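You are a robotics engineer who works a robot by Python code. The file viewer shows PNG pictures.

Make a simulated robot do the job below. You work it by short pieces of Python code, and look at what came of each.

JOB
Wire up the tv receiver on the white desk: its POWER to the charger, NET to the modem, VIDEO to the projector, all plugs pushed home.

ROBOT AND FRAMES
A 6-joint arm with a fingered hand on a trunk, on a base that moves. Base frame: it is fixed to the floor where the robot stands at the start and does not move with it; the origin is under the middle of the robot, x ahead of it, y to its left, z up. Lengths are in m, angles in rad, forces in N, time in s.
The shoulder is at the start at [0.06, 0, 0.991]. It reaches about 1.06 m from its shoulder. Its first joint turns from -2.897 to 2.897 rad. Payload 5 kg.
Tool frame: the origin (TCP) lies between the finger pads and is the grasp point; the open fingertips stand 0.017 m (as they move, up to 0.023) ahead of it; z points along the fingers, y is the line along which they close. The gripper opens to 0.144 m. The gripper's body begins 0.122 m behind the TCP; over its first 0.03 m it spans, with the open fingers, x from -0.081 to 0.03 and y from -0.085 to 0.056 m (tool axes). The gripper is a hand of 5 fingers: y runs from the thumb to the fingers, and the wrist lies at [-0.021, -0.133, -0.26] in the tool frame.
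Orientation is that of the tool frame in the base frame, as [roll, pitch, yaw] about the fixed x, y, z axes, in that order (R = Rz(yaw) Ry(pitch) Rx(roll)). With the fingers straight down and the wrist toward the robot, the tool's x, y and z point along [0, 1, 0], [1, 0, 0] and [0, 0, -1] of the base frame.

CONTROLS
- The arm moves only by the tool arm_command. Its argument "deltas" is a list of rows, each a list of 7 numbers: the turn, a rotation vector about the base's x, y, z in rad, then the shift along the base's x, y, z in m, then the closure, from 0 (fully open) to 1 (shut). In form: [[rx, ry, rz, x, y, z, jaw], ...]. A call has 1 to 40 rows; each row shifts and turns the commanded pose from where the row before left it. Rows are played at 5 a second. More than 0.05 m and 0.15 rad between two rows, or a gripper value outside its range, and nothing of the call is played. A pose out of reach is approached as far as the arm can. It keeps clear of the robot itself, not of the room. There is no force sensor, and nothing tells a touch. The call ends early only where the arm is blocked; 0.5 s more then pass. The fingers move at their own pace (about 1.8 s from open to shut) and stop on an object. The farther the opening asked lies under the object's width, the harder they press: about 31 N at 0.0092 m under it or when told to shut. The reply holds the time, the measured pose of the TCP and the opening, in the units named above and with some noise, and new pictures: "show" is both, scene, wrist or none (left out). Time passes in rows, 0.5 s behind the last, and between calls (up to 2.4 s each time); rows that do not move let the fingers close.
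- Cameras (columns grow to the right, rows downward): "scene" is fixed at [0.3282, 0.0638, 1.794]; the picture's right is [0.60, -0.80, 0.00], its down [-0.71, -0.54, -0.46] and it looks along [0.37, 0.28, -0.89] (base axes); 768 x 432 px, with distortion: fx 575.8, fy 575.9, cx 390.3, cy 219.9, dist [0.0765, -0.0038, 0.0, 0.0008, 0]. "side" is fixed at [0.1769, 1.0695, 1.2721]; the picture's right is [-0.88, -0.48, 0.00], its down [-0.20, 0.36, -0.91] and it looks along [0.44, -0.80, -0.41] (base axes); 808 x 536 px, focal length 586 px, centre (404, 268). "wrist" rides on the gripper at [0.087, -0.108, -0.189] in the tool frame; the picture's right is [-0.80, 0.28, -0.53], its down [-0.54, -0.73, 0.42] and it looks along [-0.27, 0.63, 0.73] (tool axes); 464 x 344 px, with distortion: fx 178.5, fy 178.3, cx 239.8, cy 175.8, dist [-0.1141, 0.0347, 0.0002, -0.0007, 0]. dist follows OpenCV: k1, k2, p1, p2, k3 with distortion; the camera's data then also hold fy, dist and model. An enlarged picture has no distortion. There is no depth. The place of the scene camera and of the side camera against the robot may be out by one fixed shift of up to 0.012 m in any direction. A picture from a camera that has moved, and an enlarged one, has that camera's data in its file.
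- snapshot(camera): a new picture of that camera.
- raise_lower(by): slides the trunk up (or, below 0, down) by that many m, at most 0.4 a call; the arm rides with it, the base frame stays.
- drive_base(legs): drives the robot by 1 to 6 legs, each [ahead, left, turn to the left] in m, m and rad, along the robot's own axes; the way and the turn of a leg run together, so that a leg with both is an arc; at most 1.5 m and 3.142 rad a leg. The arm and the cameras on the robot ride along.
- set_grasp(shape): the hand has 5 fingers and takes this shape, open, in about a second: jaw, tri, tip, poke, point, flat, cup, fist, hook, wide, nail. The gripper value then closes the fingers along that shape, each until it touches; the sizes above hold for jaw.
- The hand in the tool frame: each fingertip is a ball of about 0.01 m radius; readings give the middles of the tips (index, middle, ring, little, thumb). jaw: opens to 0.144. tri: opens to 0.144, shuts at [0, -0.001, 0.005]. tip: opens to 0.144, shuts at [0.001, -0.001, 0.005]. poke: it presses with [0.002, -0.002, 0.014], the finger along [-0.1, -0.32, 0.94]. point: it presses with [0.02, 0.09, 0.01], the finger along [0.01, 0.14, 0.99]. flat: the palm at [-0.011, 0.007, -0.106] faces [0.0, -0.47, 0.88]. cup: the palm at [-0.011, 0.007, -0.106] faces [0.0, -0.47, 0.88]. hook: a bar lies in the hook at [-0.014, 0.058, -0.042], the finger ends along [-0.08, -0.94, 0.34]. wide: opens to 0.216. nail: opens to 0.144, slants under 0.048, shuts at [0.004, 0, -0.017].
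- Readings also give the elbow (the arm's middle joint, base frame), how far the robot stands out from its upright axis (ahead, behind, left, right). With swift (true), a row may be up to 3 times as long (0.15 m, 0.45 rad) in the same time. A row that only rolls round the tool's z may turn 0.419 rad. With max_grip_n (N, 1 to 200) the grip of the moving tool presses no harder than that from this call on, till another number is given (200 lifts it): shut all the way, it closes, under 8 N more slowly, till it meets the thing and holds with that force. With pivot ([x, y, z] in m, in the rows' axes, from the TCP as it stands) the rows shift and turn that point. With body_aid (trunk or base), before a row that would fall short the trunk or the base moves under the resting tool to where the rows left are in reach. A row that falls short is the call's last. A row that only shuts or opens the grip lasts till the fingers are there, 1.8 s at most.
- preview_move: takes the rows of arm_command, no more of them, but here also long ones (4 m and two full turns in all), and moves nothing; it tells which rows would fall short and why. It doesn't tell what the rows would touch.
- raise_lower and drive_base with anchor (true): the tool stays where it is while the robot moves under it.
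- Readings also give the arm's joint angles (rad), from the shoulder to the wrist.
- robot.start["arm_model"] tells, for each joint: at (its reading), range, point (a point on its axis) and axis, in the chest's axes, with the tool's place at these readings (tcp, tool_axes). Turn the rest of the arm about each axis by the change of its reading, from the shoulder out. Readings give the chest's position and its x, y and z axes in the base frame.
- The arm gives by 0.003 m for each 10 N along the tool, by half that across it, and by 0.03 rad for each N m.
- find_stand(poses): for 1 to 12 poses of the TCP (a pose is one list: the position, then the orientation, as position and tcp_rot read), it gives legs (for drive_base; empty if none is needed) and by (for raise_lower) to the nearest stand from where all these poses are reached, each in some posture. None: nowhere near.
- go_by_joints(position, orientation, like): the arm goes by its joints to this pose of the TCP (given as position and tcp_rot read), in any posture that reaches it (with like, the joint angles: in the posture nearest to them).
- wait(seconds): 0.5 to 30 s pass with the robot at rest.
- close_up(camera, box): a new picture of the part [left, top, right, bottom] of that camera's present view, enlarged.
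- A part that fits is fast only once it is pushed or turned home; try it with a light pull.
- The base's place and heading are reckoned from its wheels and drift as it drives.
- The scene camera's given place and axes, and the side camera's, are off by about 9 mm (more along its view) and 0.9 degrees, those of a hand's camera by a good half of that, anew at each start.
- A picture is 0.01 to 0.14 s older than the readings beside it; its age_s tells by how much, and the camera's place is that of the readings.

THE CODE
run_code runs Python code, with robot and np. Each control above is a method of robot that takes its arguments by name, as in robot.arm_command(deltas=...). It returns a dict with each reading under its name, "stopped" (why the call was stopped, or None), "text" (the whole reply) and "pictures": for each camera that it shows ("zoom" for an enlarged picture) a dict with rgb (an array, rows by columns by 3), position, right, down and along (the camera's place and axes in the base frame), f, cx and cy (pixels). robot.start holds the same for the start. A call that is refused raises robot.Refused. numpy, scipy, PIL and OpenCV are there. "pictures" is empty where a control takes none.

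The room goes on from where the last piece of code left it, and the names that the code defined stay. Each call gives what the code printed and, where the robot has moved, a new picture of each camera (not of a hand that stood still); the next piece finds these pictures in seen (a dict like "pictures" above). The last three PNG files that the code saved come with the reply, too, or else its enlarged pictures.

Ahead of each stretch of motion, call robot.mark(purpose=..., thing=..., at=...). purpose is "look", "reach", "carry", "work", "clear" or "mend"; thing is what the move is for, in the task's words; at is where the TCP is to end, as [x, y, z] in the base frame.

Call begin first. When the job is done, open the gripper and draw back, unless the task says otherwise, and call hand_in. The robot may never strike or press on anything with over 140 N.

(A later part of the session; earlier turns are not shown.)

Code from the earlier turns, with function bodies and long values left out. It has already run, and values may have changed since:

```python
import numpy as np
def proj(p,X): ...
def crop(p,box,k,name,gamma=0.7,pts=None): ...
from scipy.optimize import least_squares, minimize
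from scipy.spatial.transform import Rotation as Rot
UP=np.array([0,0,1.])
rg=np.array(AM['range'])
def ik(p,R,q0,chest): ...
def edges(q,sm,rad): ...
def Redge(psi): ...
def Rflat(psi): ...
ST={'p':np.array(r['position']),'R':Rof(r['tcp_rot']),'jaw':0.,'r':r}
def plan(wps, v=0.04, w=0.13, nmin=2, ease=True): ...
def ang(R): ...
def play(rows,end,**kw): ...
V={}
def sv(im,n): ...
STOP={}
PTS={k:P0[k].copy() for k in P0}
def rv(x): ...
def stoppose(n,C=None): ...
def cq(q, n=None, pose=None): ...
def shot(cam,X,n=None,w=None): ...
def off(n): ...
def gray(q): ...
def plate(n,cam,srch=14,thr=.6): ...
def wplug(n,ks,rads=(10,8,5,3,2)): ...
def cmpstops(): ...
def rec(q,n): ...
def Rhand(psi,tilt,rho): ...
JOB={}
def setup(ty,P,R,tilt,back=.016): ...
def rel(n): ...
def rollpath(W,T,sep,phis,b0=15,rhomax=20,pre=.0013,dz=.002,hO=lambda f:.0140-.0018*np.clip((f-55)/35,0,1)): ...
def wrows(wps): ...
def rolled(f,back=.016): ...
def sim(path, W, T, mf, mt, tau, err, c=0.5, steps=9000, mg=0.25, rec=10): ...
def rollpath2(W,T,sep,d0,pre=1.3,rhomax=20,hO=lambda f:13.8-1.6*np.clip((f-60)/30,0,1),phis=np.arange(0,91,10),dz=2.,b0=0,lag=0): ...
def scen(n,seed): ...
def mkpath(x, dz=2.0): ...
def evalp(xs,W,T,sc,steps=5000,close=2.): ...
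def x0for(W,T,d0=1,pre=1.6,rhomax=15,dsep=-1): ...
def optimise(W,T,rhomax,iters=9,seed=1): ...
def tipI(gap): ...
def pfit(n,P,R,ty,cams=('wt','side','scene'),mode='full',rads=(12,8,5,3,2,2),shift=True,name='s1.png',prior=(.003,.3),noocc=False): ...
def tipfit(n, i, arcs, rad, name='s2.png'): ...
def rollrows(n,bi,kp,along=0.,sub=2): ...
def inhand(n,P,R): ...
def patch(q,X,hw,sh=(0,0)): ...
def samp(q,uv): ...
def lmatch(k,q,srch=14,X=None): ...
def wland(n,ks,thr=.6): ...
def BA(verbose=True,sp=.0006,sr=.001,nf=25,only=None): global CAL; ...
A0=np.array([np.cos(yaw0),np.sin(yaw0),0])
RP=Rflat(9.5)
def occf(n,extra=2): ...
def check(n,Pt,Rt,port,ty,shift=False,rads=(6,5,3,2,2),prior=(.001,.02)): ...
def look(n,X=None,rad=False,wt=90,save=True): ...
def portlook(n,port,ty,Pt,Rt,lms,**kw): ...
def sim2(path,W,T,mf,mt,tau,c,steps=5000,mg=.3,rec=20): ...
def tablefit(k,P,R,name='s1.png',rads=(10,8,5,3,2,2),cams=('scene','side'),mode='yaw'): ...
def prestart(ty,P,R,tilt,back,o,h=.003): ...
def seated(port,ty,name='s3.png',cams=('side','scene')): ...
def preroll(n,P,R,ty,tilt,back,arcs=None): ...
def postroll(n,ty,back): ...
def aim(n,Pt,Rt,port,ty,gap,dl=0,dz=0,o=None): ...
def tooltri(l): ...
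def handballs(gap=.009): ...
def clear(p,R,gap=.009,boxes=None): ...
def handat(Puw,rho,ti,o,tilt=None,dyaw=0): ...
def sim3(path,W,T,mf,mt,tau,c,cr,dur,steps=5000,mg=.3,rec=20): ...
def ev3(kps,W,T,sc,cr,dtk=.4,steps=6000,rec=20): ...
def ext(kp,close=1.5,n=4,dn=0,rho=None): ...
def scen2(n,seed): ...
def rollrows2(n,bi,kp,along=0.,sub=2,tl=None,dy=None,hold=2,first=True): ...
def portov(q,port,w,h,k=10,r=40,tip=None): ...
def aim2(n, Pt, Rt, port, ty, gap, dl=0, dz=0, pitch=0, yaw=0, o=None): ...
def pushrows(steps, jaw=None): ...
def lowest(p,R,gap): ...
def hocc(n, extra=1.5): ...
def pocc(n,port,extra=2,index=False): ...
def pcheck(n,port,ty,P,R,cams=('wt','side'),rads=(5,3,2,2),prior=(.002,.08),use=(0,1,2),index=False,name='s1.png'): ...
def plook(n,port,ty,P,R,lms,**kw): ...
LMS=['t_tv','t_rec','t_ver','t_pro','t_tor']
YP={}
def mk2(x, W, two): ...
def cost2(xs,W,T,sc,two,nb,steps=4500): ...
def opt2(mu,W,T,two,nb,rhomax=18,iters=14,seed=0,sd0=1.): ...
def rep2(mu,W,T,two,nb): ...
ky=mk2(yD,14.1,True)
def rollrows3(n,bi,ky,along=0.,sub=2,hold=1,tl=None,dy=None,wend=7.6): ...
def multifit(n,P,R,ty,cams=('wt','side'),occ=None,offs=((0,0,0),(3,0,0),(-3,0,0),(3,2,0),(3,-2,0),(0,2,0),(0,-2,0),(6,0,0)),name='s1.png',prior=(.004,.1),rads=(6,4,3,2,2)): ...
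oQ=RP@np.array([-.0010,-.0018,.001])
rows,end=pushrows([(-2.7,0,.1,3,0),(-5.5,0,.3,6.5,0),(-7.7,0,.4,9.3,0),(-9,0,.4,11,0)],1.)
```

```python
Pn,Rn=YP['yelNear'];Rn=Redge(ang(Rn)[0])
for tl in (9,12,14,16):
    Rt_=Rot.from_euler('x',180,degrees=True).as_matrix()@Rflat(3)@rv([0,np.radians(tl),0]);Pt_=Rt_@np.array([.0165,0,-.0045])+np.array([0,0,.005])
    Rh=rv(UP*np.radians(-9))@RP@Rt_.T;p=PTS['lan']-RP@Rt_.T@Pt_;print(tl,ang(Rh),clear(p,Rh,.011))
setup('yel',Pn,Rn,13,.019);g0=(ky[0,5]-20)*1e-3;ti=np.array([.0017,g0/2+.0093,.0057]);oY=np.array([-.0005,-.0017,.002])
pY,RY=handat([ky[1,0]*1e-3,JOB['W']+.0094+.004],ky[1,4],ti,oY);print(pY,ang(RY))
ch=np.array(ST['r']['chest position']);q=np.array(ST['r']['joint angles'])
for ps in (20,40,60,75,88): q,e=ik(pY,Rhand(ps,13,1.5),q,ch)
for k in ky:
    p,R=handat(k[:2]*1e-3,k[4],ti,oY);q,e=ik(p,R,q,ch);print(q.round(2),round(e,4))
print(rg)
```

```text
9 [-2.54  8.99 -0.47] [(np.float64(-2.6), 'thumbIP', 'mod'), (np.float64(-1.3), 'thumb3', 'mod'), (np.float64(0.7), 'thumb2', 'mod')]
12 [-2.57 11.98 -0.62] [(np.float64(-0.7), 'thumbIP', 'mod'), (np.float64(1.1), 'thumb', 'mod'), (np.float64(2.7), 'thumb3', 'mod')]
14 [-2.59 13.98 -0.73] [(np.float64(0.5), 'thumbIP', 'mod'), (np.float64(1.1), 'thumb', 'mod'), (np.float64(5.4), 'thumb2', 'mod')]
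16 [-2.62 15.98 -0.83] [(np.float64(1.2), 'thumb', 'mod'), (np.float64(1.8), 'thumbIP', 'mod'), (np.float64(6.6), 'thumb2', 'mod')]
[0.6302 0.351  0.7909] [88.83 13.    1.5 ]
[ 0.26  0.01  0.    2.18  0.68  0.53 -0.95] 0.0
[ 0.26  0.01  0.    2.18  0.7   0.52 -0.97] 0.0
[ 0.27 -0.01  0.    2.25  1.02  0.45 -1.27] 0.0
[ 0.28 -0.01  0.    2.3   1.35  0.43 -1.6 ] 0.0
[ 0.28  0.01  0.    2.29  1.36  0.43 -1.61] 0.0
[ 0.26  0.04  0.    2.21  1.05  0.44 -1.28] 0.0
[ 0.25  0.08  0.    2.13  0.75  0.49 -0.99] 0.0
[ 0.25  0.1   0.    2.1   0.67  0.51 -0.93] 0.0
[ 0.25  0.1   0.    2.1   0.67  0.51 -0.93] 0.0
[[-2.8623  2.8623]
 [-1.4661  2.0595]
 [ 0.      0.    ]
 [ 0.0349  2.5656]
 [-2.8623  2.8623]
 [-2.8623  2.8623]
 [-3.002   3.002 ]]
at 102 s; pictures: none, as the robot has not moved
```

```python
yE=np.r_[26.8,30.2, -1.5,18.,10, 3.4,17.9,10.5, 8.6,16.8,11, 14.2,14.6,10.5, 18.3,12.7,6.5, 22,9.8,2]
rep2(yE,14.1,13.9,False,None);ky=mk2(yE,14.1,False)
setup('yel',Pn,Rn,13,.018);g0=(ky[0,5]-20)*1e-3;ti=np.array([.0017,g0/2+.0093,.0057])
pY,RY=handat([ky[1,0]*1e-3,JOB['W']+.0094+.004],ky[1,4],ti,oY);print(pY,ang(RY))
rel_,e_=pushrows([(2.2,0,0,-2,0),(2.2,0,0,-2,0)],1.);rel_[1,6]=.83
ST0=dict(ST);ST.update(p=e_[0],R=e_[1],jaw=.83);p0=ST['p'].copy()
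rows,end=plan([(p0-A0*.006+UP*.026,Rhand(13,8,0),.83),(np.array([.705,.348,.826]),Rhand(52,11,5),1-g0/.144),(pY+UP*.012,RY,None),(pY,RY,None)],v=.02,w=.14);ST.update(ST0)
rows[:,6]=np.where(np.arange(len(rows))<7,.83,1-g0/.144);rows=np.vstack([rel_,rows])
pp=ST['p'].copy();RR=ST['R'].copy()
for a in rows:
    pp=pp+a[3:6];RR=rv(a[:3])@RR;print(pp.round(3),ang(RR)[0],a[6].round(3),clear(pp+oY,RR,(1-a[6])*.144)[:1])
pv=robot.preview_move(deltas=rows.tolist())['text'];print(pv[:30]);assert pv.startswith('every')
robot.mark(purpose='clear',thing='yellow plug in NET: let go',at=[float(x) for x in p0]);
robot.mark(purpose='reach',thing='second yellow network plug',at=[float(x) for x in pY])
play(rows,end,max_grip_n=14)
seated('net','yel',name='s3.png',cams=('side','scene'))
D=look('AR',X=Pn-Rn[:,0]*.014,save=False)
wland('AR',['t_mod','t_chg','t_tv','t_rec'],.8);BA(False,nf=10)
P,R=pfit('AR',Pn,Rn,'yel',cams=('wt','side'),rads=(8,5,3,2,2));bi=tipfit('AR',0,{'wt':(45,200),'side':(-10,100)},.0094)
setup('yel',P,R,13,.018);JOB['piv'][2]=(P-R[:,0]*.018)[2]-JOB['W']/2;print(JOB['piv']);rel('AR')
d_=bi-JOB['piv'];print('index seen u %.1f w %.1f along %.1f'%(d_@JOB['u']*1e3,d_[2]*1e3,d_@JOB['a']*1e3),'true-cmd',(stoppose('AR')[0]-STOP['AR']['cp'])*1e3)
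```

```text
cost 0.011 ok 1.0 [87. 87. 88. 90. 92.]
[[ -1.5  23.  -31.5  19.7  10.   30.2]
 [ -1.5  18.  -31.5  14.7  10.   30.2]
 [  3.4  17.9 -26.6  14.4  10.5  30.2]
 [  8.6  16.8 -21.4  13.   11.   30.2]
 [ 14.2  14.6 -15.8  11.1  10.5  30.2]
 [ 18.3  12.7 -11.9  11.3   6.5  30.2]
 [ 22.    9.8  -8.2  10.7   2.   30.2]
 [ 22.5   8.4  -7.7  10.1   0.5  30.2]
 [ 22.5   8.4  -7.7  10.1   0.5  30.2]]
[[  0.2  -7.    7.    4.5   0.    5.4 -24.6  15.9  12.7   0.   23.1  19.7]
 [  2.   -6.8   6.7  10.3   0.    4.9 -25.   15.3  10.4  10.6  21.8  17.9]
 [ 19.1  -4.3   8.    9.6   0.    2.8 -24.2  15.4   1.7  10.5  21.6  17.5]
 [ 40.3  -1.1   8.8   9.    0.    0.2 -20.1  15.5  -7.3  10.4  20.6  16.2]
 [ 57.8   1.9   8.6   6.    4.6  -1.7 -15.8  15.8 -11.9  11.6  18.5  15.6]
 [ 71.5   4.2   7.9   4.1   8.4  -3.3 -13.8  16.  -13.7  11.1  16.2  16.5]
 [ 87.    6.4   6.6   4.5  10.2  -5.4 -10.9  15.9 -15.7  10.6  13.   16.4]
 [ 89.1   6.7   6.6   5.2  10.1  -5.2  -9.4  15.9 -16.3  11.5  12.   15.7]
 [ 89.7   6.8   6.6   5.9   9.7  -4.9  -8.3  15.8 -16.6  10.2  11.6  14.9]]
[0.628  0.352  0.7887] [90.78 12.8  10.  ]
[0.797 0.351 0.8  ] 7.98 1.0 [(np.float64(4.6), 'thumbIP', 'rcv')]
[0.797 0.351 0.8  ] 7.98 0.83 [(np.float64(4.2), 'thumbIP', 'rcv')]
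[0.797 0.351 0.804] 8.69 0.83 [(np.float64(5.3), 'index', 'rcv')]
[0.795 0.35  0.817] 10.58 0.83 [(np.float64(6.7), 'index', 'rcv')]
[0.79  0.35  0.826] 14.39 0.83 [(np.float64(10.7), 'index', 'rcv')]
[0.779 0.349 0.826] 21.98 0.83 [(np.float64(17.8), 'index', 'rcv')]
[0.763 0.349 0.826] 29.6 0.83 [(np.float64(29.7), 'index', 'rcv')]
[0.744 0.348 0.826] 37.24 0.83 [(np.float64(44.0), 'index', 'rcv')]
[0.724 0.348 0.826] 44.9 0.83 [(np.float64(59.3), 'index', 'rcv')]
[0.706 0.348 0.826] 52.58 0.929 [(np.float64(77.7), 'index2', 'rcv')]
[0.688 0.348 0.825] 60.24 0.929 [(np.float64(92.3), 'index2', 'rcv')]
[0.667 0.349 0.822] 67.92 0.929 [(np.float64(108.7), 'index2', 'rcv')]
[0.648 0.351 0.816] 75.62 0.929 [(np.float64(123.4), 'index2', 'rcv')]
[0.633 0.352 0.809] 83.34 0.929 [(np.float64(134.0), 'index2', 'rcv')]
[0.628 0.352 0.802] 90.03 0.929 [(np.float64(137.1), 'index2', 'rcv')]
[0.628 0.352 0.793] 90.78 0.929 [(np.float64(136.0), 'index2', 'rcv')]
[0.628 0.352 0.789] 90.78 0.929 [(np.float64(135.6), 'index2', 'rcv')]
every row is in reach
fingerti
t 106.8 rows 17 pos [0.6284, 0.3495, 0.7898] err mm [ 0.4 -2.5  1.1] rot err deg [-0.14  0.13 -0.16] open 0.0099 
 tips [0.002, 0.0151, 0.0059] [0.0, -0.0172, 0.0054] q [0.293, -0.054, 0.0, 2.295, 1.157, 0.449, -1.414]
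net body front against port (in,left,up) mm [-1.3   0.   -0.47] angles [ 1.19  2.29 -6.03] 0.23
stop AR cmd [0.628  0.352  0.7887] read-cmd [ 0.4 -2.5  1.1] cam-cmd [-0.  -2.4  2.3] rot read [-0.14  0.13 -0.16] cam [-0.05  0.1  -0.2 ]
AR t_mod 0.91 [-0.6 -3.4]
AR t_chg 0.46 [-28.6   9.1]
AR t_tv 0.98 [-0.2 -1.6]
AR t_rec 0.95 [-0.1 -1.4]
front [0.6376 0.371  0.7678] yaw/pitch/roll [89.16  0.27 89.12] mid height 0.0071 e 0.24 shifts [[0.0, 0.0], [0.0, -0.1]]
tip 0 r 9.4 tool [0.002  0.0147 0.0056] reading [0.002  0.0151 0.0059]
[0.6443 0.3529 0.7607]
index u -0.1 w 26.6 along -0.2
thumb u -31.9 w 21.1 along -1.8
index seen u -0.5 w 26.9 along -0.3 true-cmd [ 0.3165 -2.1401  1.2301]
at 107 s; pictures: scene, wrist, side, s3.png, s1.png, s2.png
```

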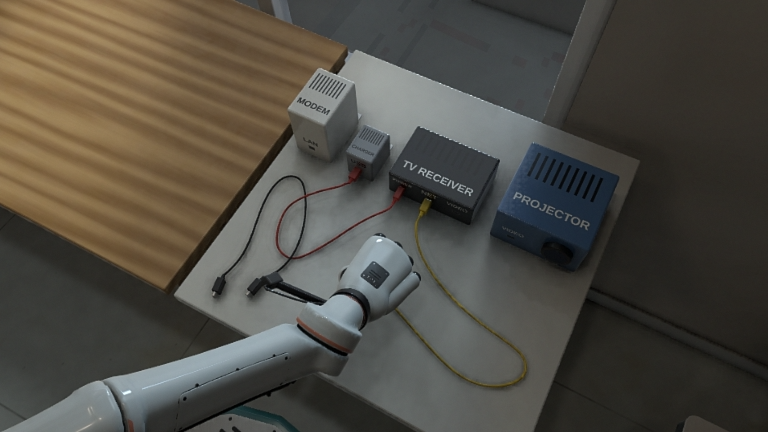

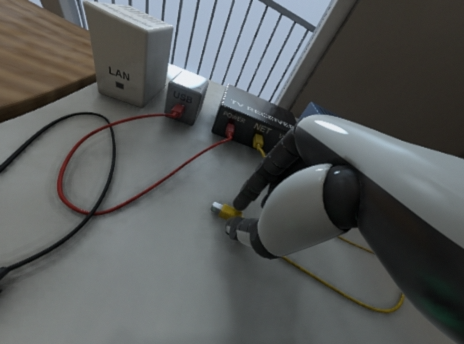

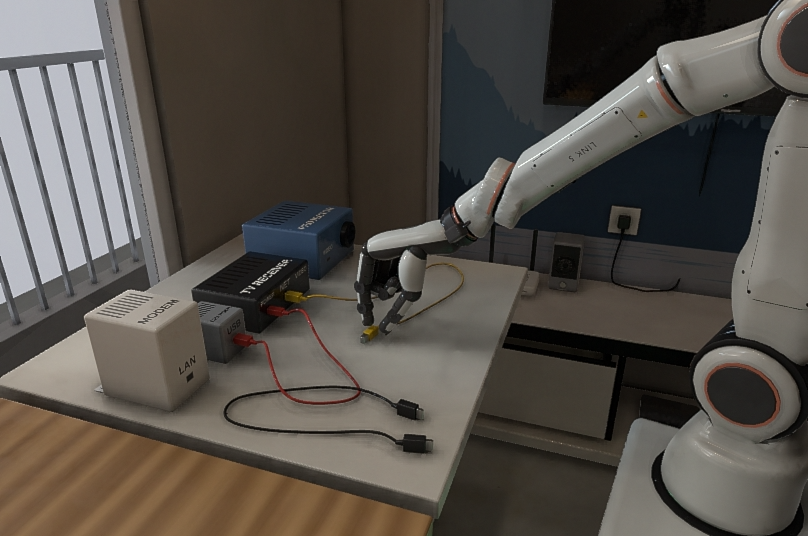

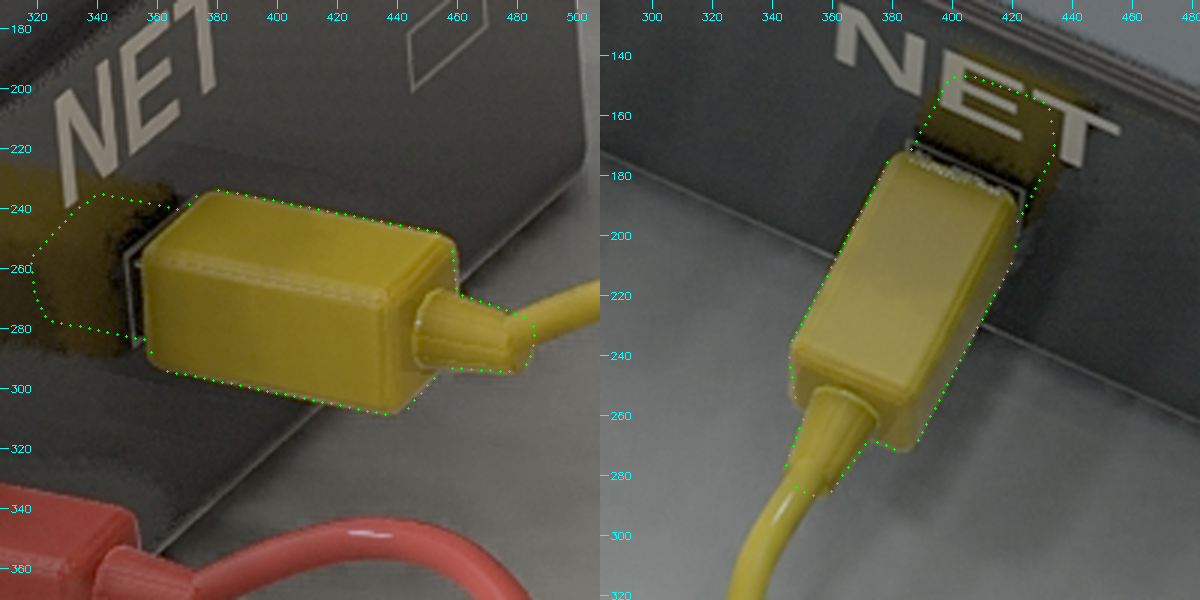

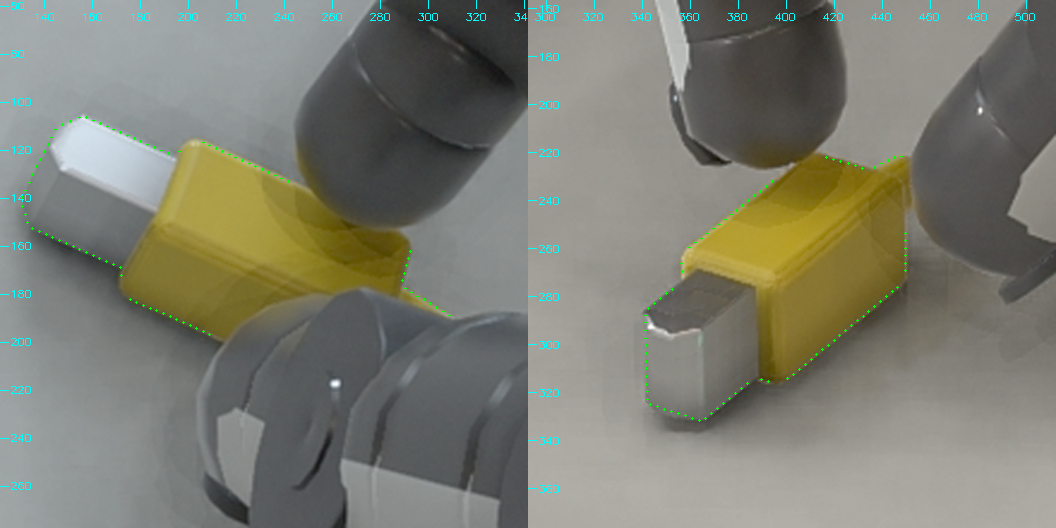

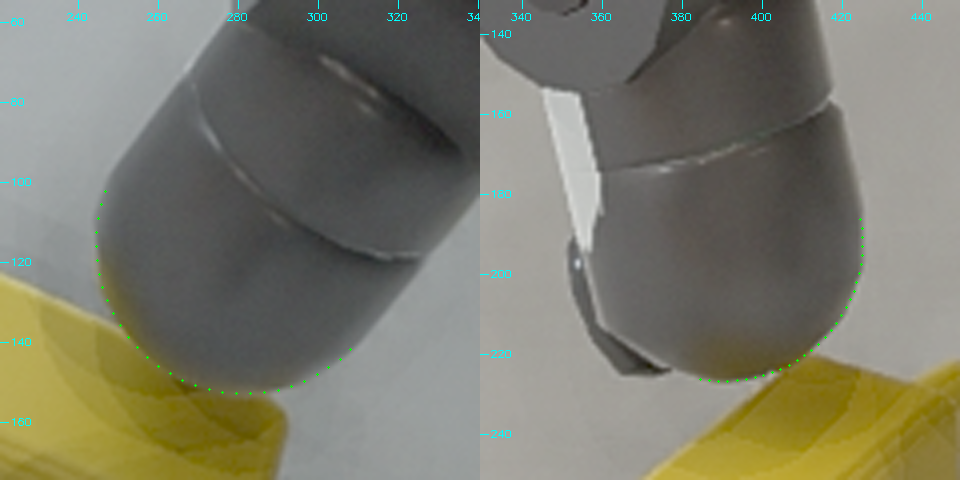

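```python
qs=[shot('side',PTS['net']-A0*.02) for i in range(4)];q=dict(qs[0]);q['rgb']=np.mean([x['rgb'] for x in qs],0).astype(np.uint8);QN=q
ims=[crop(x,[315,225,480,320],5,None,.5) for x in (cq(V['AO']['side']),cq(V['AP']['side']),cq(V['AQ']['side']),q)]
sv(np.vstack([np.hstack(ims[:2]),np.hstack(ims[2:])]),'s1.png')
ims=[]
for k in ('usb','pow','net'):
    row=[]
    for c in ('side','scene'):
        qq=[shot(c,PTS[k]-A0*.014) for i in range(3)];q=dict(qq[0]);q['rgb']=np.mean([x['rgb'] for x in qq],0).astype(np.uint8);u=proj(q,PTS[k]-A0*.012)[0].astype(int)
        row.append(crop(q,[u[0]-65,u[1]-55,u[0]+65,u[1]+55],4.5,None,.5))
    ims.append(np.vstack(row))
sv(np.hstack(ims),'s2.png')
for k,ty in (('usb','redA'),('pow','redC'),('net','yel')): seated(k,ty,None)
```

```text
usb body front against port (in,left,up) mm [-0.17  0.18 -0.05] angles [-2.25  0.38 -1.84] 0.24
pow body front against port (in,left,up) mm [ 0.35  0.13 -0.11] angles [-0.27  0.45 -8.85] 0.23
net body front against port (in,left,up) mm [-1.26  0.01 -0.47] angles [ 1.22  2.31 -5.98] 0.24
at 107 s; pictures: s1.png, s2.png
```

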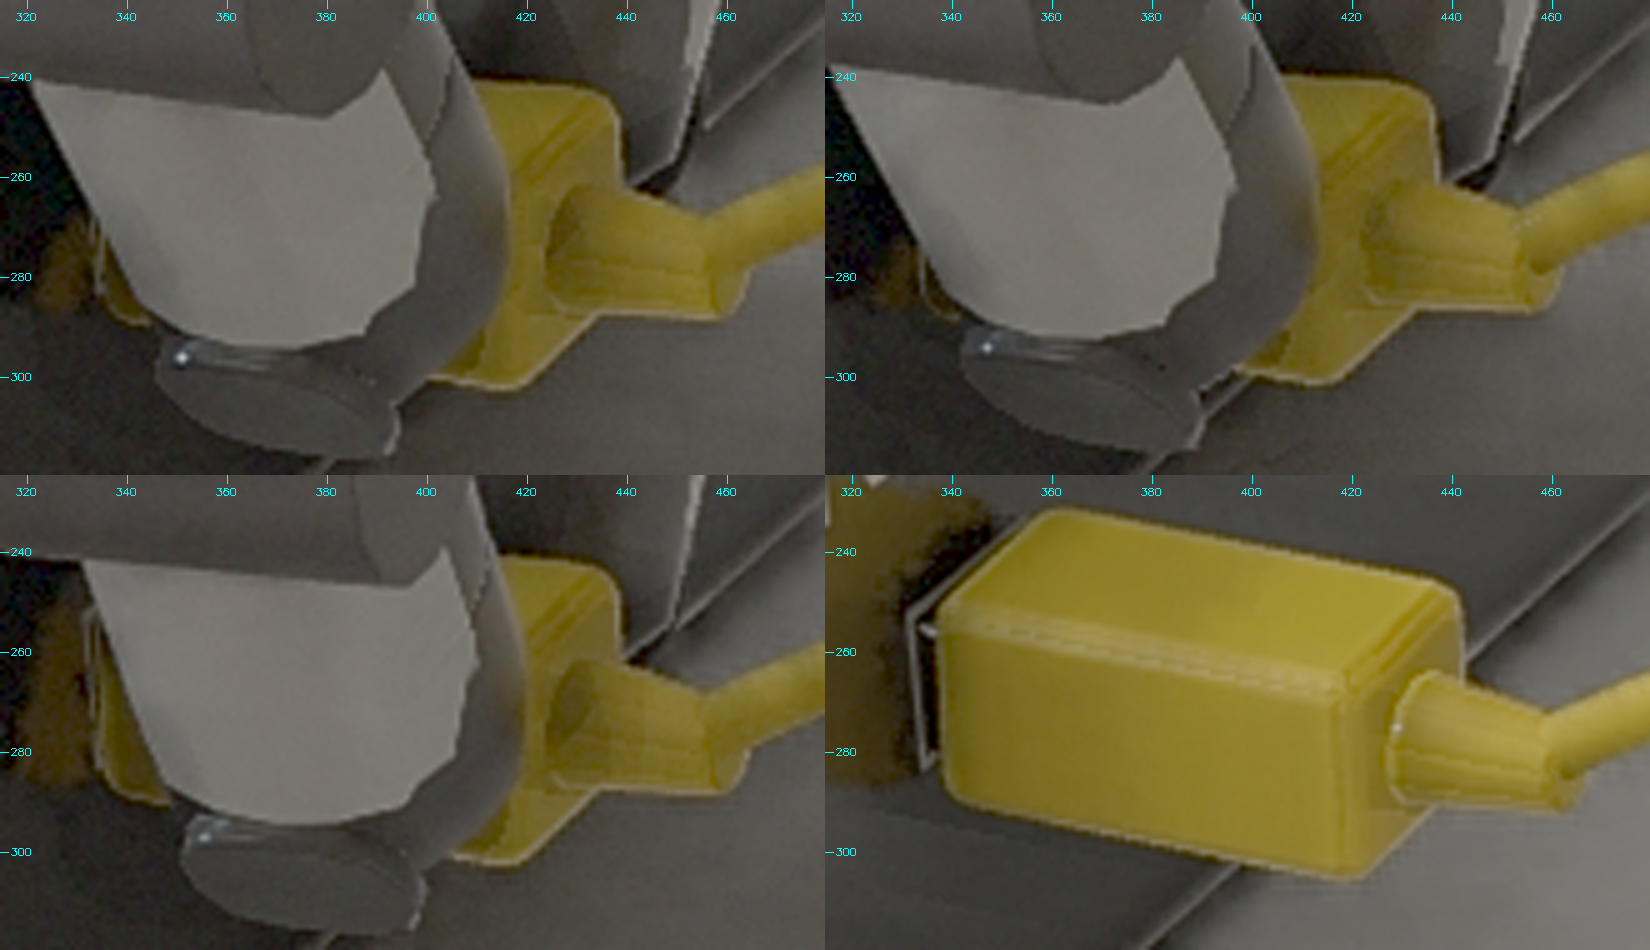

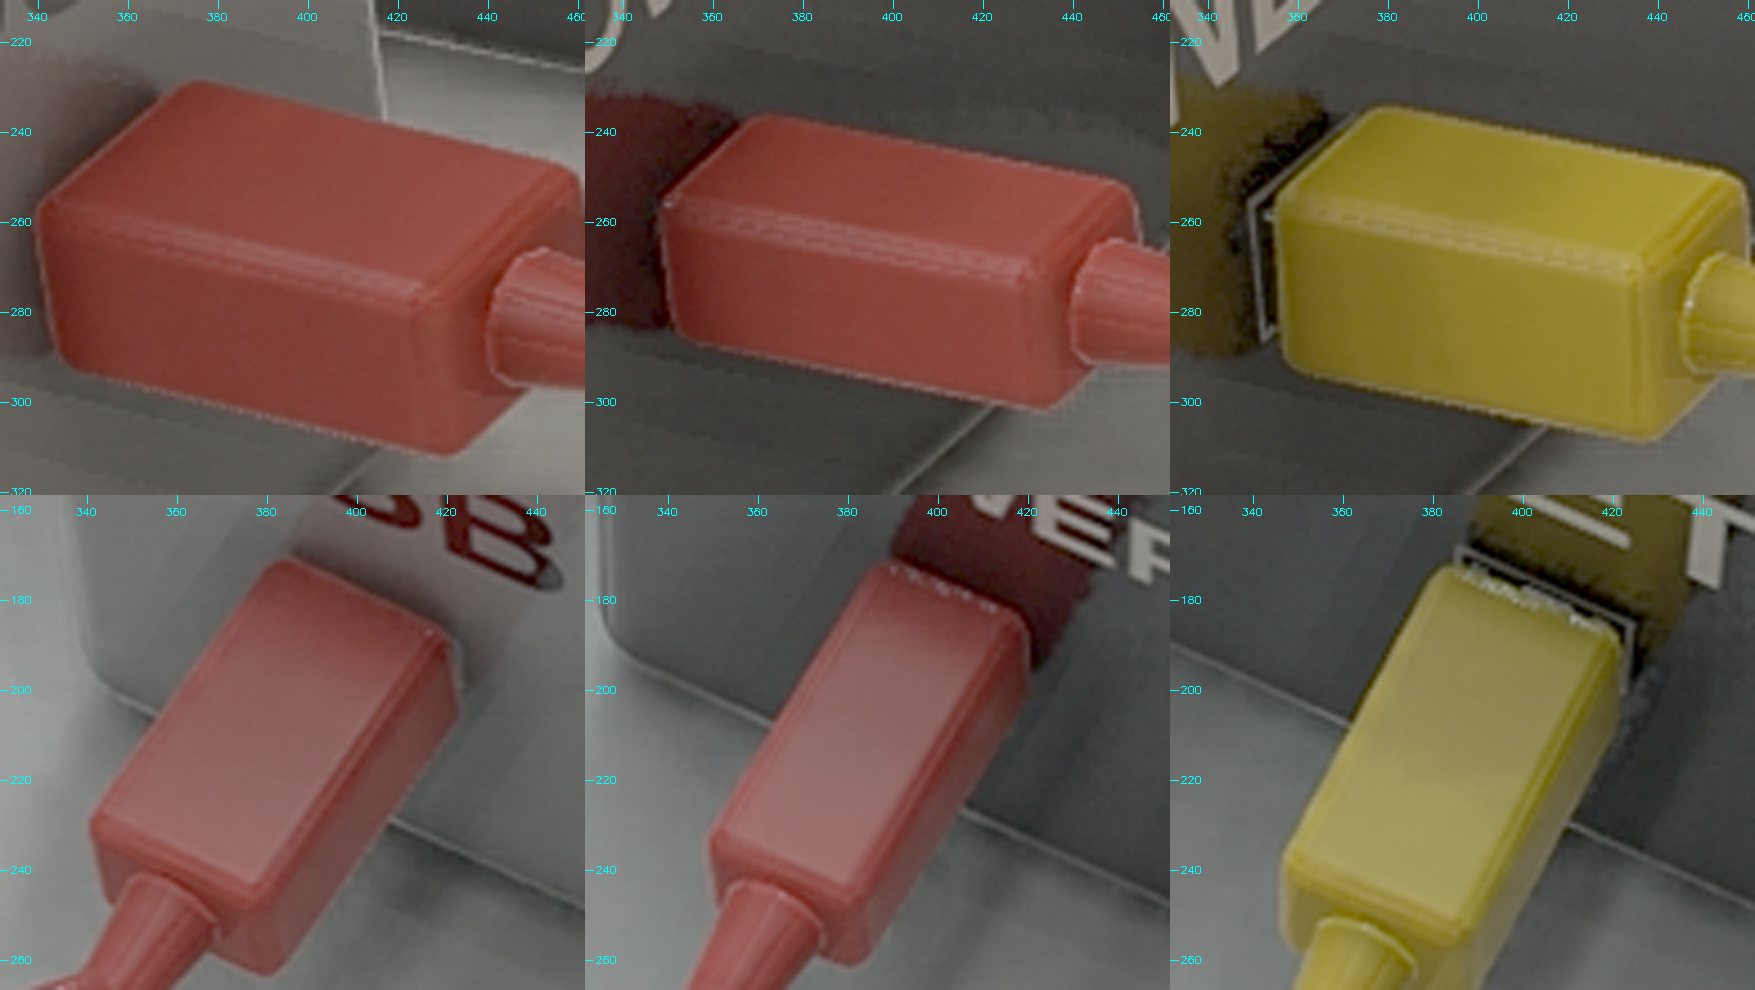

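```python
def tipside(n,i,arc,rad,X0):
    q=V[n]['fq']['side'];uv=proj(q,X0)[0];dep=(X0-q['position'])@q['along'];x=np.r_[uv,rad*q['f']/dep];r0=x[2]
    for rd in (6,4,3,2):
        th=np.radians(np.linspace(*arc,30));nn=np.c_[np.cos(th),np.sin(th)];pp=x[:2]+x[2]*nn;t,g=edges(q,np.c_[np.zeros((30,4)),pp,nn],rd);T=pp+nn*t[:,None]
        x=least_squares(lambda y:np.r_[(np.linalg.norm(T-y[:2],axis=1)-y[2])*np.clip(g/15,0,1),(y[2]-r0)/.5],x,loss='cauchy').x
    A=np.stack([proj(q,X0+v*1e-3)[0]-uv for v in (JOB['u'],UP)],1);d=np.linalg.solve(A,x[:2]-uv);return X0+(JOB['u']*d[0]+UP*d[1])*1e-3,x[2]/r0*rad
for n in ('AK','AR'):
    p,R_=stoppose(n);X,r_=tipside(n,4,(95,200),.0108,p+R_@STOP[n]['tips'][4]);print(n,(R_.T@(X-p)*1e3).round(1),STOP[n]['tips'][4]*1e3,r_)
```

```text
AK [  0.1 -13.7   4.6] [  0.2 -14.2   3.7] 0.010049559129597974
AR [  0.5 -16.7   3.3] [  0.  -17.2   5.4] 0.010779222696248711
at 107 s; pictures: none, as the robot has not moved
```

```python
rows,end=rollrows3('AR',bi,ky,along=.0008);rows[:,6]=ST['jaw']
pv=robot.preview_move(deltas=rows.tolist())['text'];assert pv.startswith('every')
robot.mark(purpose='work',thing='second yellow plug: roll it flat into the pinch',at=[float(x) for x in end[0]])
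play(rows,end,max_grip_n=14)
D=look('AS',X=rolled(87)[0]-JOB['a']*.01,save=False)
wland('AS',['t_mod','t_tv','t_rec'],.8);BA(False,nf=10)
P,R=multifit('AS',*rolled(89,.018),'yel');Pt,Rt=inhand('AS',P,R);rel('AS');print('true-cmd',(stoppose('AS')[0]-STOP['AS']['cp'])*1e3)
sv(crop(cq(D['side']),[250,130,560,380],3,None,.6),'s2.png')
```

```text
t 110.3 rows 15 pos [0.6509, 0.3506, 0.7779] err mm [-0.8 -1.9  6. ] rot err deg [ 0.13  0.59 -0.1 ] open 0.0119 
 tips [0.0014, 0.015, 0.0049] [0.0005, -0.0187, 0.0046] q [0.258, 0.091, 0.0, 2.091, 0.632, 0.55, -0.913]
stop AS cmd [0.6517 0.3525 0.7719] read-cmd [-0.8 -1.9  6. ] cam-cmd [-0.8 -2.9  7.7] rot read [ 0.13  0.59 -0.1 ] cam [ 0.16  0.49 -0.11]
t_mod out of view
AS t_tv 0.99 [ 1.8 -3.6]
AS t_rec 0.96 [ 2.1 -3.1]
score 0.63 front [0.6505 0.3709 0.7688] [87.99  0.85 -7.33] mid height 0.008
in hand: front [18.  -0.6 13.6] angles [ -1.08 -12.3   -7.42] tips in plug frame [array([-17.8, -16.5,   2.8]), array([-19.3,  16.9,   7.3])]
index u 21.6 w 12.8 along -0.1
thumb u -12.1 w 12.9 along -0.9
true-cmd [-0.8195 -2.2766  6.004 ]
at 110 s; pictures: scene, wrist, side, s1.png, s2.png
```

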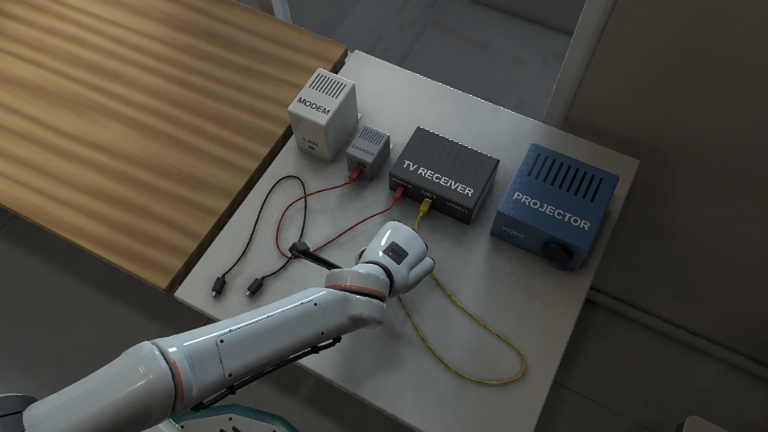

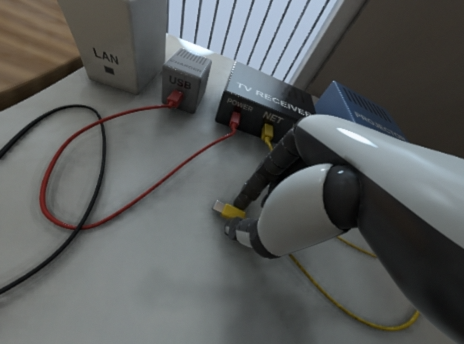

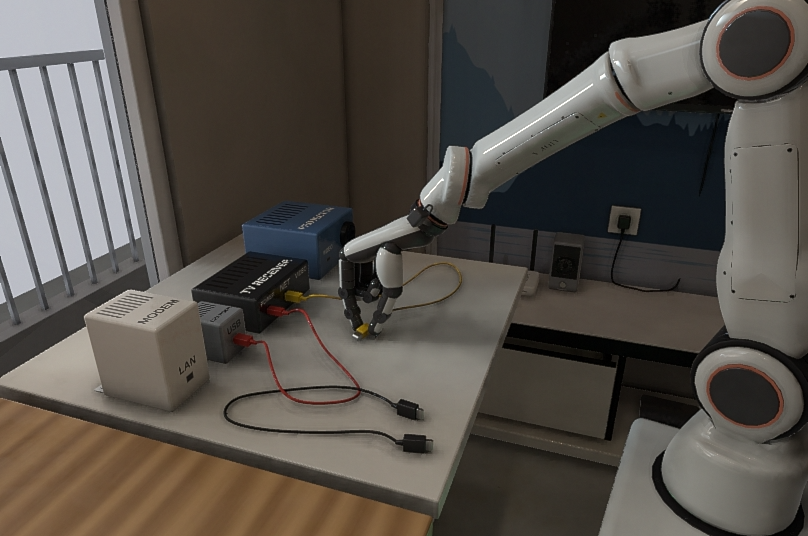

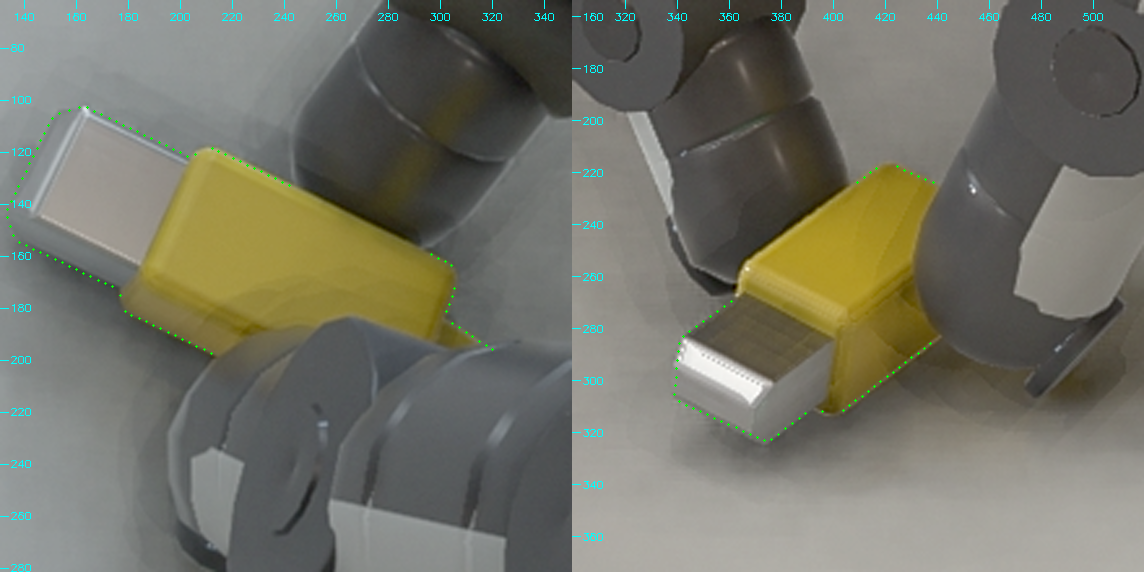

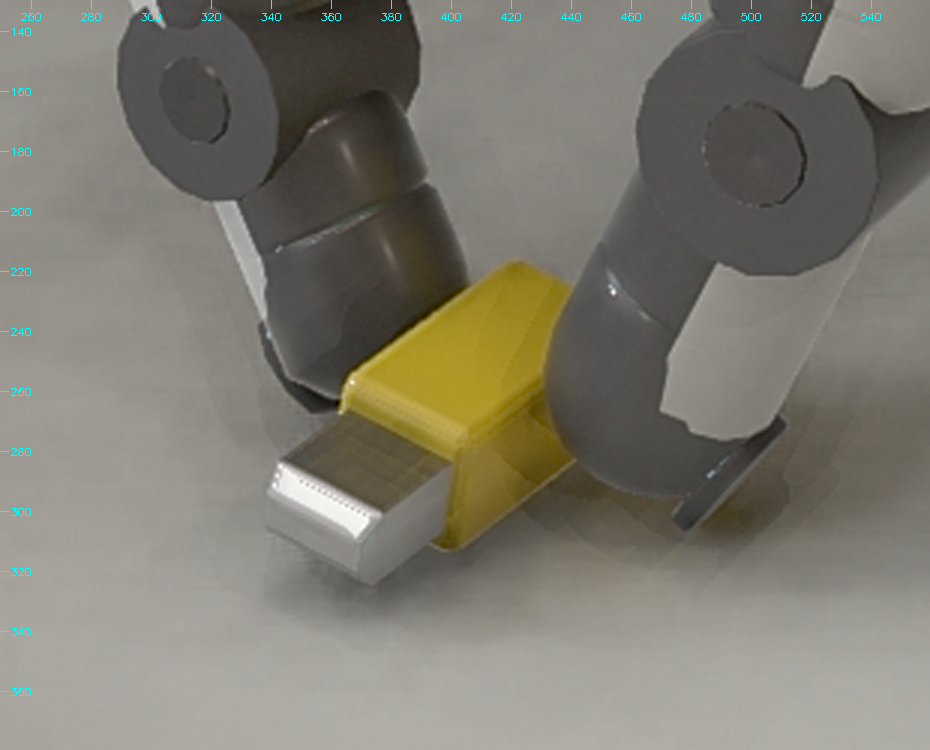

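```python
tt=STOP['AS']['tips'][4];c0=ST['p']+ST['R']@tt
Rn=Rhand(JOB['psi'],13,-2.5);pn=c0-Rn@tt+UP*.002+JOB['u']*.001
rows,end=wrows([((ST['p']+pn)/2,Rhand(JOB['psi'],13,-1),1.),(pn,Rn,1.),(pn,Rn,1.)])
robot.mark(purpose='work',thing='second yellow plug: seat it flat in the pinch',at=[float(x) for x in pn])
play(rows,end,max_grip_n=14)
D=look('AT',X=rolled(87)[0]-JOB['a']*.01,save=False)
wland('AT',['t_mod','t_tv','t_rec'],.8);BA(False,nf=10)
P,R=multifit('AT',*rolled(89,.018),'yel');Pt,Rt=inhand('AT',P,R);rel('AT');print('true-cmd',(stoppose('AT')[0]-STOP['AT']['cp'])*1e3)
sv(crop(cq(D['side']),[250,130,560,380],3,None,.6),'s2.png')
```

```text
t 111.4 rows 3 pos [0.6525, 0.3511, 0.7764] err mm [-0.4 -1.4  3.5] rot err deg [ 0.19 -0.13 -0.32] open 0.0107 
 tips [0.0022, 0.0132, 0.0051] [0.0012, -0.016, 0.0042] q [0.251, 0.113, 0.0, 2.051, 0.532, 0.588, -0.826]
stop AT cmd [0.6529 0.3525 0.7729] read-cmd [-0.4 -1.4  3.5] cam-cmd [-1.  -3.   4.7] rot read [ 0.19 -0.13 -0.32] cam [ 0.14 -0.1  -0.23]
t_mod out of view
AT t_tv 0.99 [-0.9  0.9]
AT t_rec 0.96 [-0.6  1. ]
score 0.60 front [0.6513 0.3711 0.769 ] [90.28  2.21 -1.61] mid height 0.0078
in hand: front [18.6 -1.3 12.7] angles [  1.48 -10.99  -3.61] tips in plug frame [array([-17.9, -14.3,   3.4]), array([-18.3,  14.8,   6.1])]
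index u 21.3 w 11.4 along 0.6
thumb u -7.9 w 13.2 along -0.4
true-cmd [-0.354  -2.3979  4.1489]
at 111 s; pictures: scene, wrist, side, s1.png, s2.png
```

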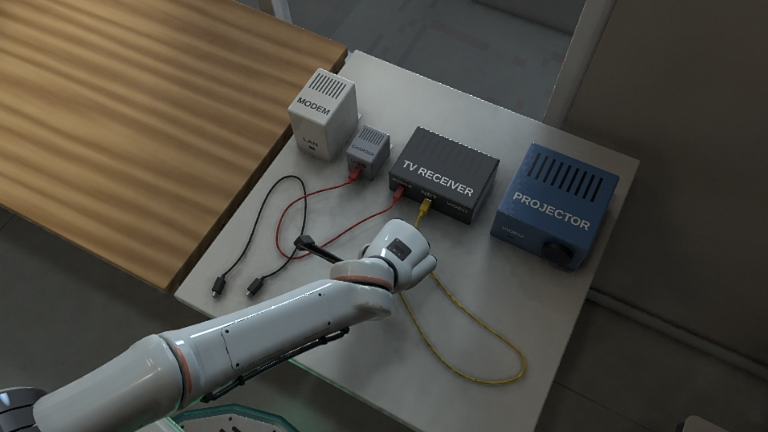

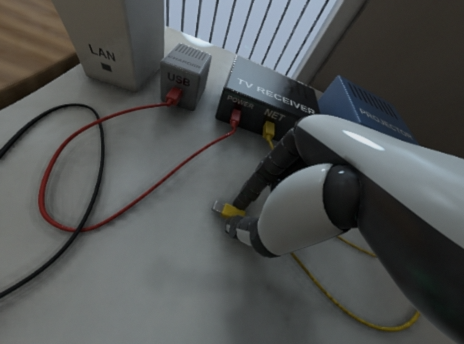

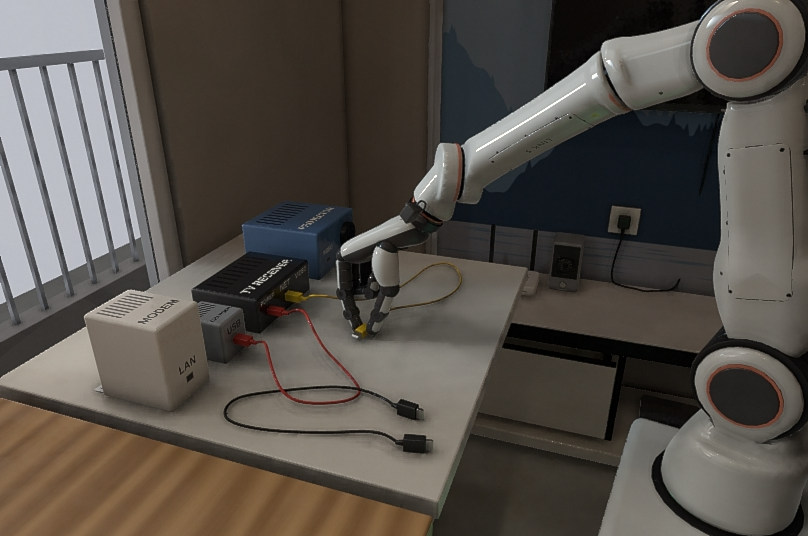

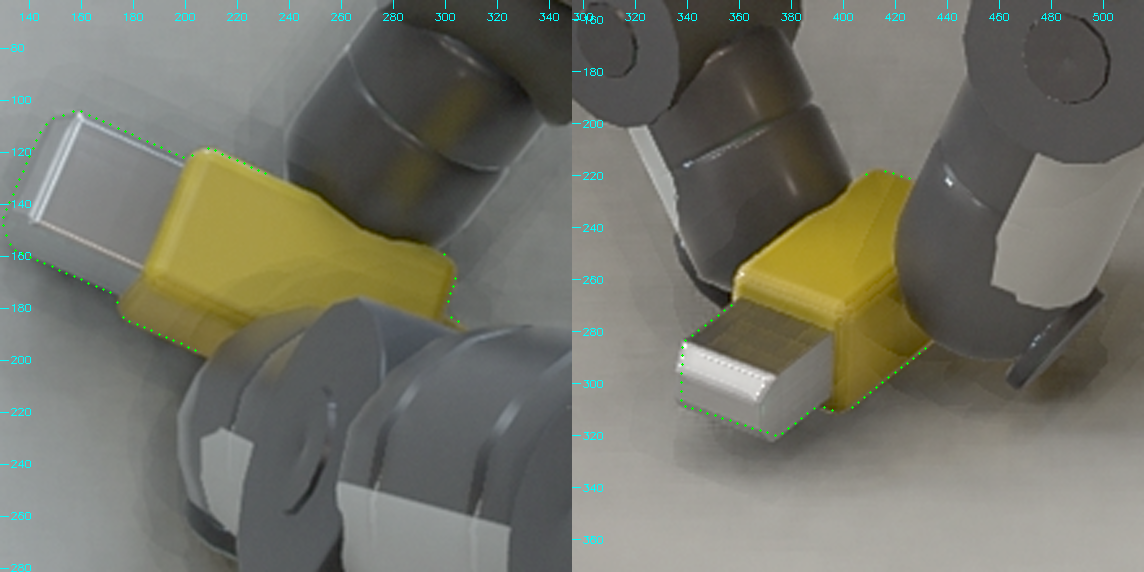

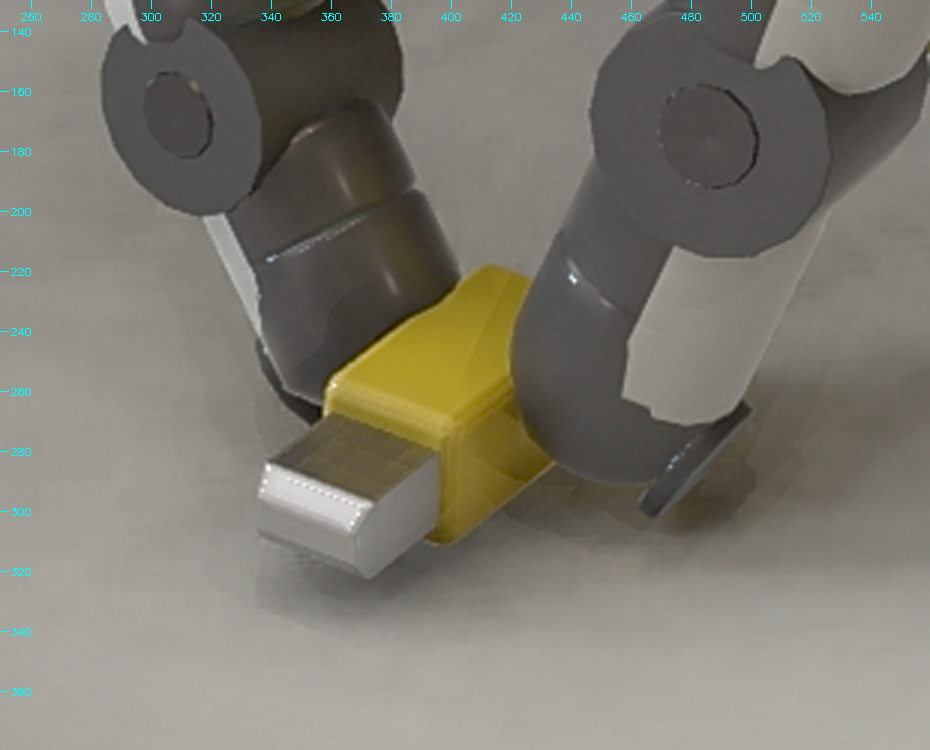

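```python
Pt=np.array([.0186,-.0012,.0129]);Rt=Rt@rv([0,np.radians(1.),0])
print(ang(Rot.from_euler('x',180,degrees=True).as_matrix()@Rt))
p1,R1=aim('AT',Pt,Rt,'lan','yel',.004,dz=.0002,o=oQ);print(p1,ang(R1))
p0,R0=ST['p'].copy(),ST['R'].copy()
rows,end=plan([(p0+UP*.018+np.array([0,.004,0]),R0,None),(np.array([.660,.45,.816]),Rhand(62,12,-3),None),(np.array([.683,.565,.814]),Rhand(28,12,-3.5),None),(p1-A0*.014+UP*.001,R1,None),(p1,R1,None)],v=.027,w=.14)
pp=ST['p'].copy();RR=ST['R'].copy()
for a in rows:
    pp=pp+a[3:6];RR=rv(a[:3])@RR;print(pp.round(3),ang(RR)[0],clear(pp+oQ,RR,.011)[:1],(RP.T@(pp+oQ+RR@(Pt+Rt[:,0]*.0132)-PTS['lan'])*1e3).round(1))
pv=robot.preview_move(deltas=rows.tolist())['text'];assert pv.startswith('every'),pv
```

```text
[  1.41 -11.99  -3.61]
[0.735  0.6076 0.8007] [ 7.28 11.87 -3.98]
[0.653 0.353 0.779] 88.58 [(np.float64(101.1), 'index2', 'rcv')] [-156.8 -204.7  -21.1]
[0.653 0.357 0.791] 88.47 [(np.float64(100.7), 'index2', 'rcv')] [-156.2 -201.3   -8.8]
[0.653 0.37  0.801] 82.2 [(np.float64(100.0), 'index2', 'rcv')] [-149.8 -189.3    0.7]
[0.655 0.395 0.809] 74.99 [(np.float64(97.6), 'index2', 'rcv')] [-139.9 -165.7    9. ]
[0.658 0.425 0.814] 67.78 [(np.float64(92.9), 'index', 'usbplug')] [-128.6 -138.3   14.1]
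[0.66  0.453 0.816] 60.54 [(np.float64(76.2), 'index', 'usbplug')] [-117.8 -113.8   15.6]
[0.664 0.479 0.816] 53.07 [(np.float64(63.4), 'index', 'usbplug')] [-106.8  -91.    15.5]
[0.668 0.506 0.816] 45.59 [(np.float64(55.2), 'index', 'usbplug')] [-95.1 -68.   15.1]
[0.673 0.533 0.815] 38.11 [(np.float64(50.1), 'index', 'usbplug')] [-82.9 -46.6  14.6]
[0.68  0.556 0.814] 30.63 [(np.float64(50.3), 'index', 'usbplug')] [-70.4 -28.5  13.9]
[0.688 0.575 0.813] 23.05 [(np.float64(53.3), 'index2', 'usbplug')] [-57.  -14.9  12.1]
[0.702 0.593 0.807] 15.37 [(np.float64(54.4), 'index2', 'usbplug')] [-39.3  -3.9   6.3]
[0.718 0.604 0.802] 8.72 [(np.float64(42.5), 'index', 'mod')] [-21.9   0.1   1.8]
[0.73  0.607 0.801] 7.28 [(np.float64(30.0), 'thumb', 'mod')] [-9.5  0.3  0.5]
[0.735 0.608 0.801] 7.28 [(np.float64(24.5), 'thumb', 'mod')] [-4.  -0.   0.2]
at 111 s; pictures: scene, wrist, side
```

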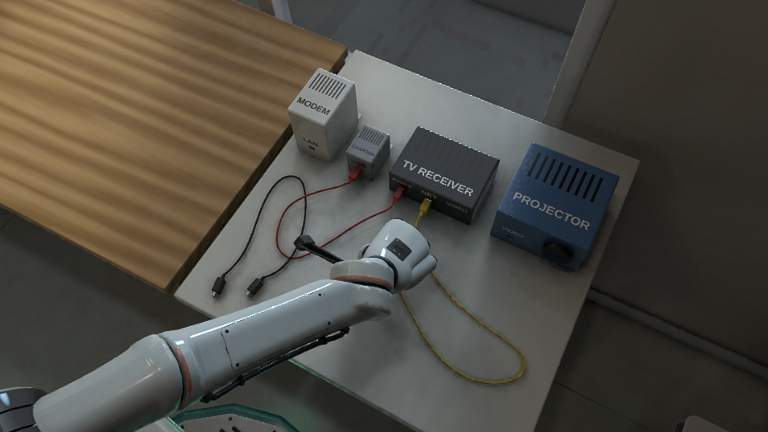

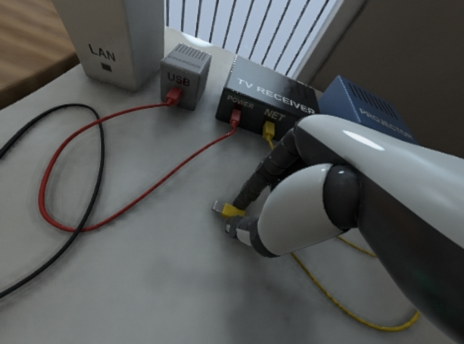

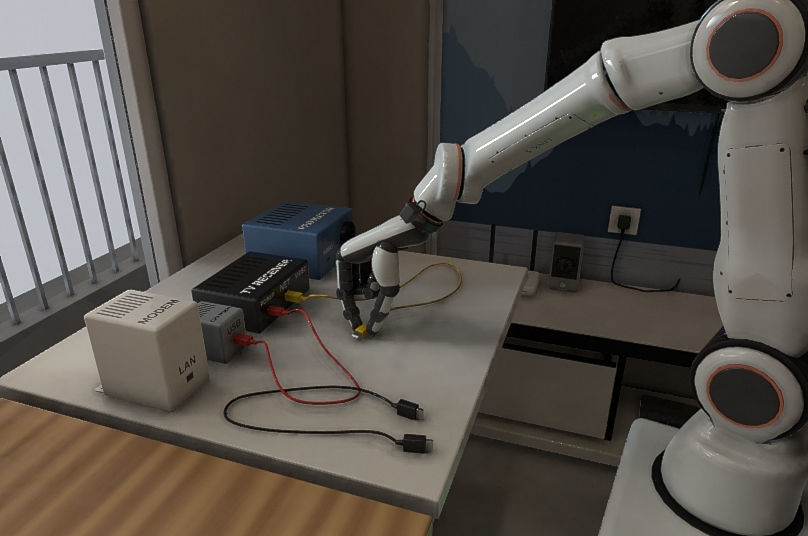

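```python
robot.mark(purpose='carry',thing='yellow plug to the modem LAN port',at=[float(x) for x in p1])
play(rows,end,max_grip_n=12)
LMM=['t_mod','t_chg','t_tv','t_rec','t_ver']
Pt1,Rt1,P,R=plook('AU','lan','yel',PTS['lan']-A0*.0172,RP,LMM,rads=(10,7,5,3,2,2),prior=(.003,.08))
sv(np.hstack([portov(cq(V['AU'][c],'AU'),'lan',.0140,.0097,8,45,[P+R@np.array([x,.00605,b*.0037]) for x,b in ((.0112,1),(.0112,-1),(0,-1),(0,1))]) for c in ('side','wt')]),'s3.png')
```

```text
t 115.6 rows 15 pos [0.7346, 0.6059, 0.8023] err mm [-0.4 -1.7  1.6] rot err deg [ 0.21 -0.08 -0.13] open 0.0115 
 tips [0.0014, 0.0148, 0.0043] [0.0012, -0.016, 0.0042] q [-0.539, 0.595, 0.0, 1.288, -1.105, 1.641, 1.717]
stop AU cmd [0.735  0.6076 0.8007] read-cmd [-0.4 -1.7  1.6] cam-cmd [ 0.3 -3.   3.4] rot read [ 0.21 -0.08 -0.13] cam [ 0.26 -0.01 -0.07]
plate AU scene [-0.32  3.25] 0.97
AU t_mod 0.78 [-2.3 -4.9]
AU t_chg 0.65 [-0.4 -3.4]
AU t_tv 0.96 [-0.5 -3.2]
AU t_rec 0.97 [-0.7 -3. ]
AU t_ver 0.94 [-0.5 -2.8]
true-cmd (in,left,up) [-0.5 -1.9  1.8]
in hand: front [18.8 -0.3 13.1] angles [ -1.01 -11.07   0.1 ] tips in plug frame [array([-18.6, -15.4,   5.4]), array([-19.3,  15.4,   5.3])]
tip (in,left,up) [-3.26 -1.54  1.01] front [-16.47  -0.96   0.82] angles [-2.52  0.8   4.56] e 0.24
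at 116 s; pictures: scene, wrist, side, s2.png, s1.png, s3.png
```

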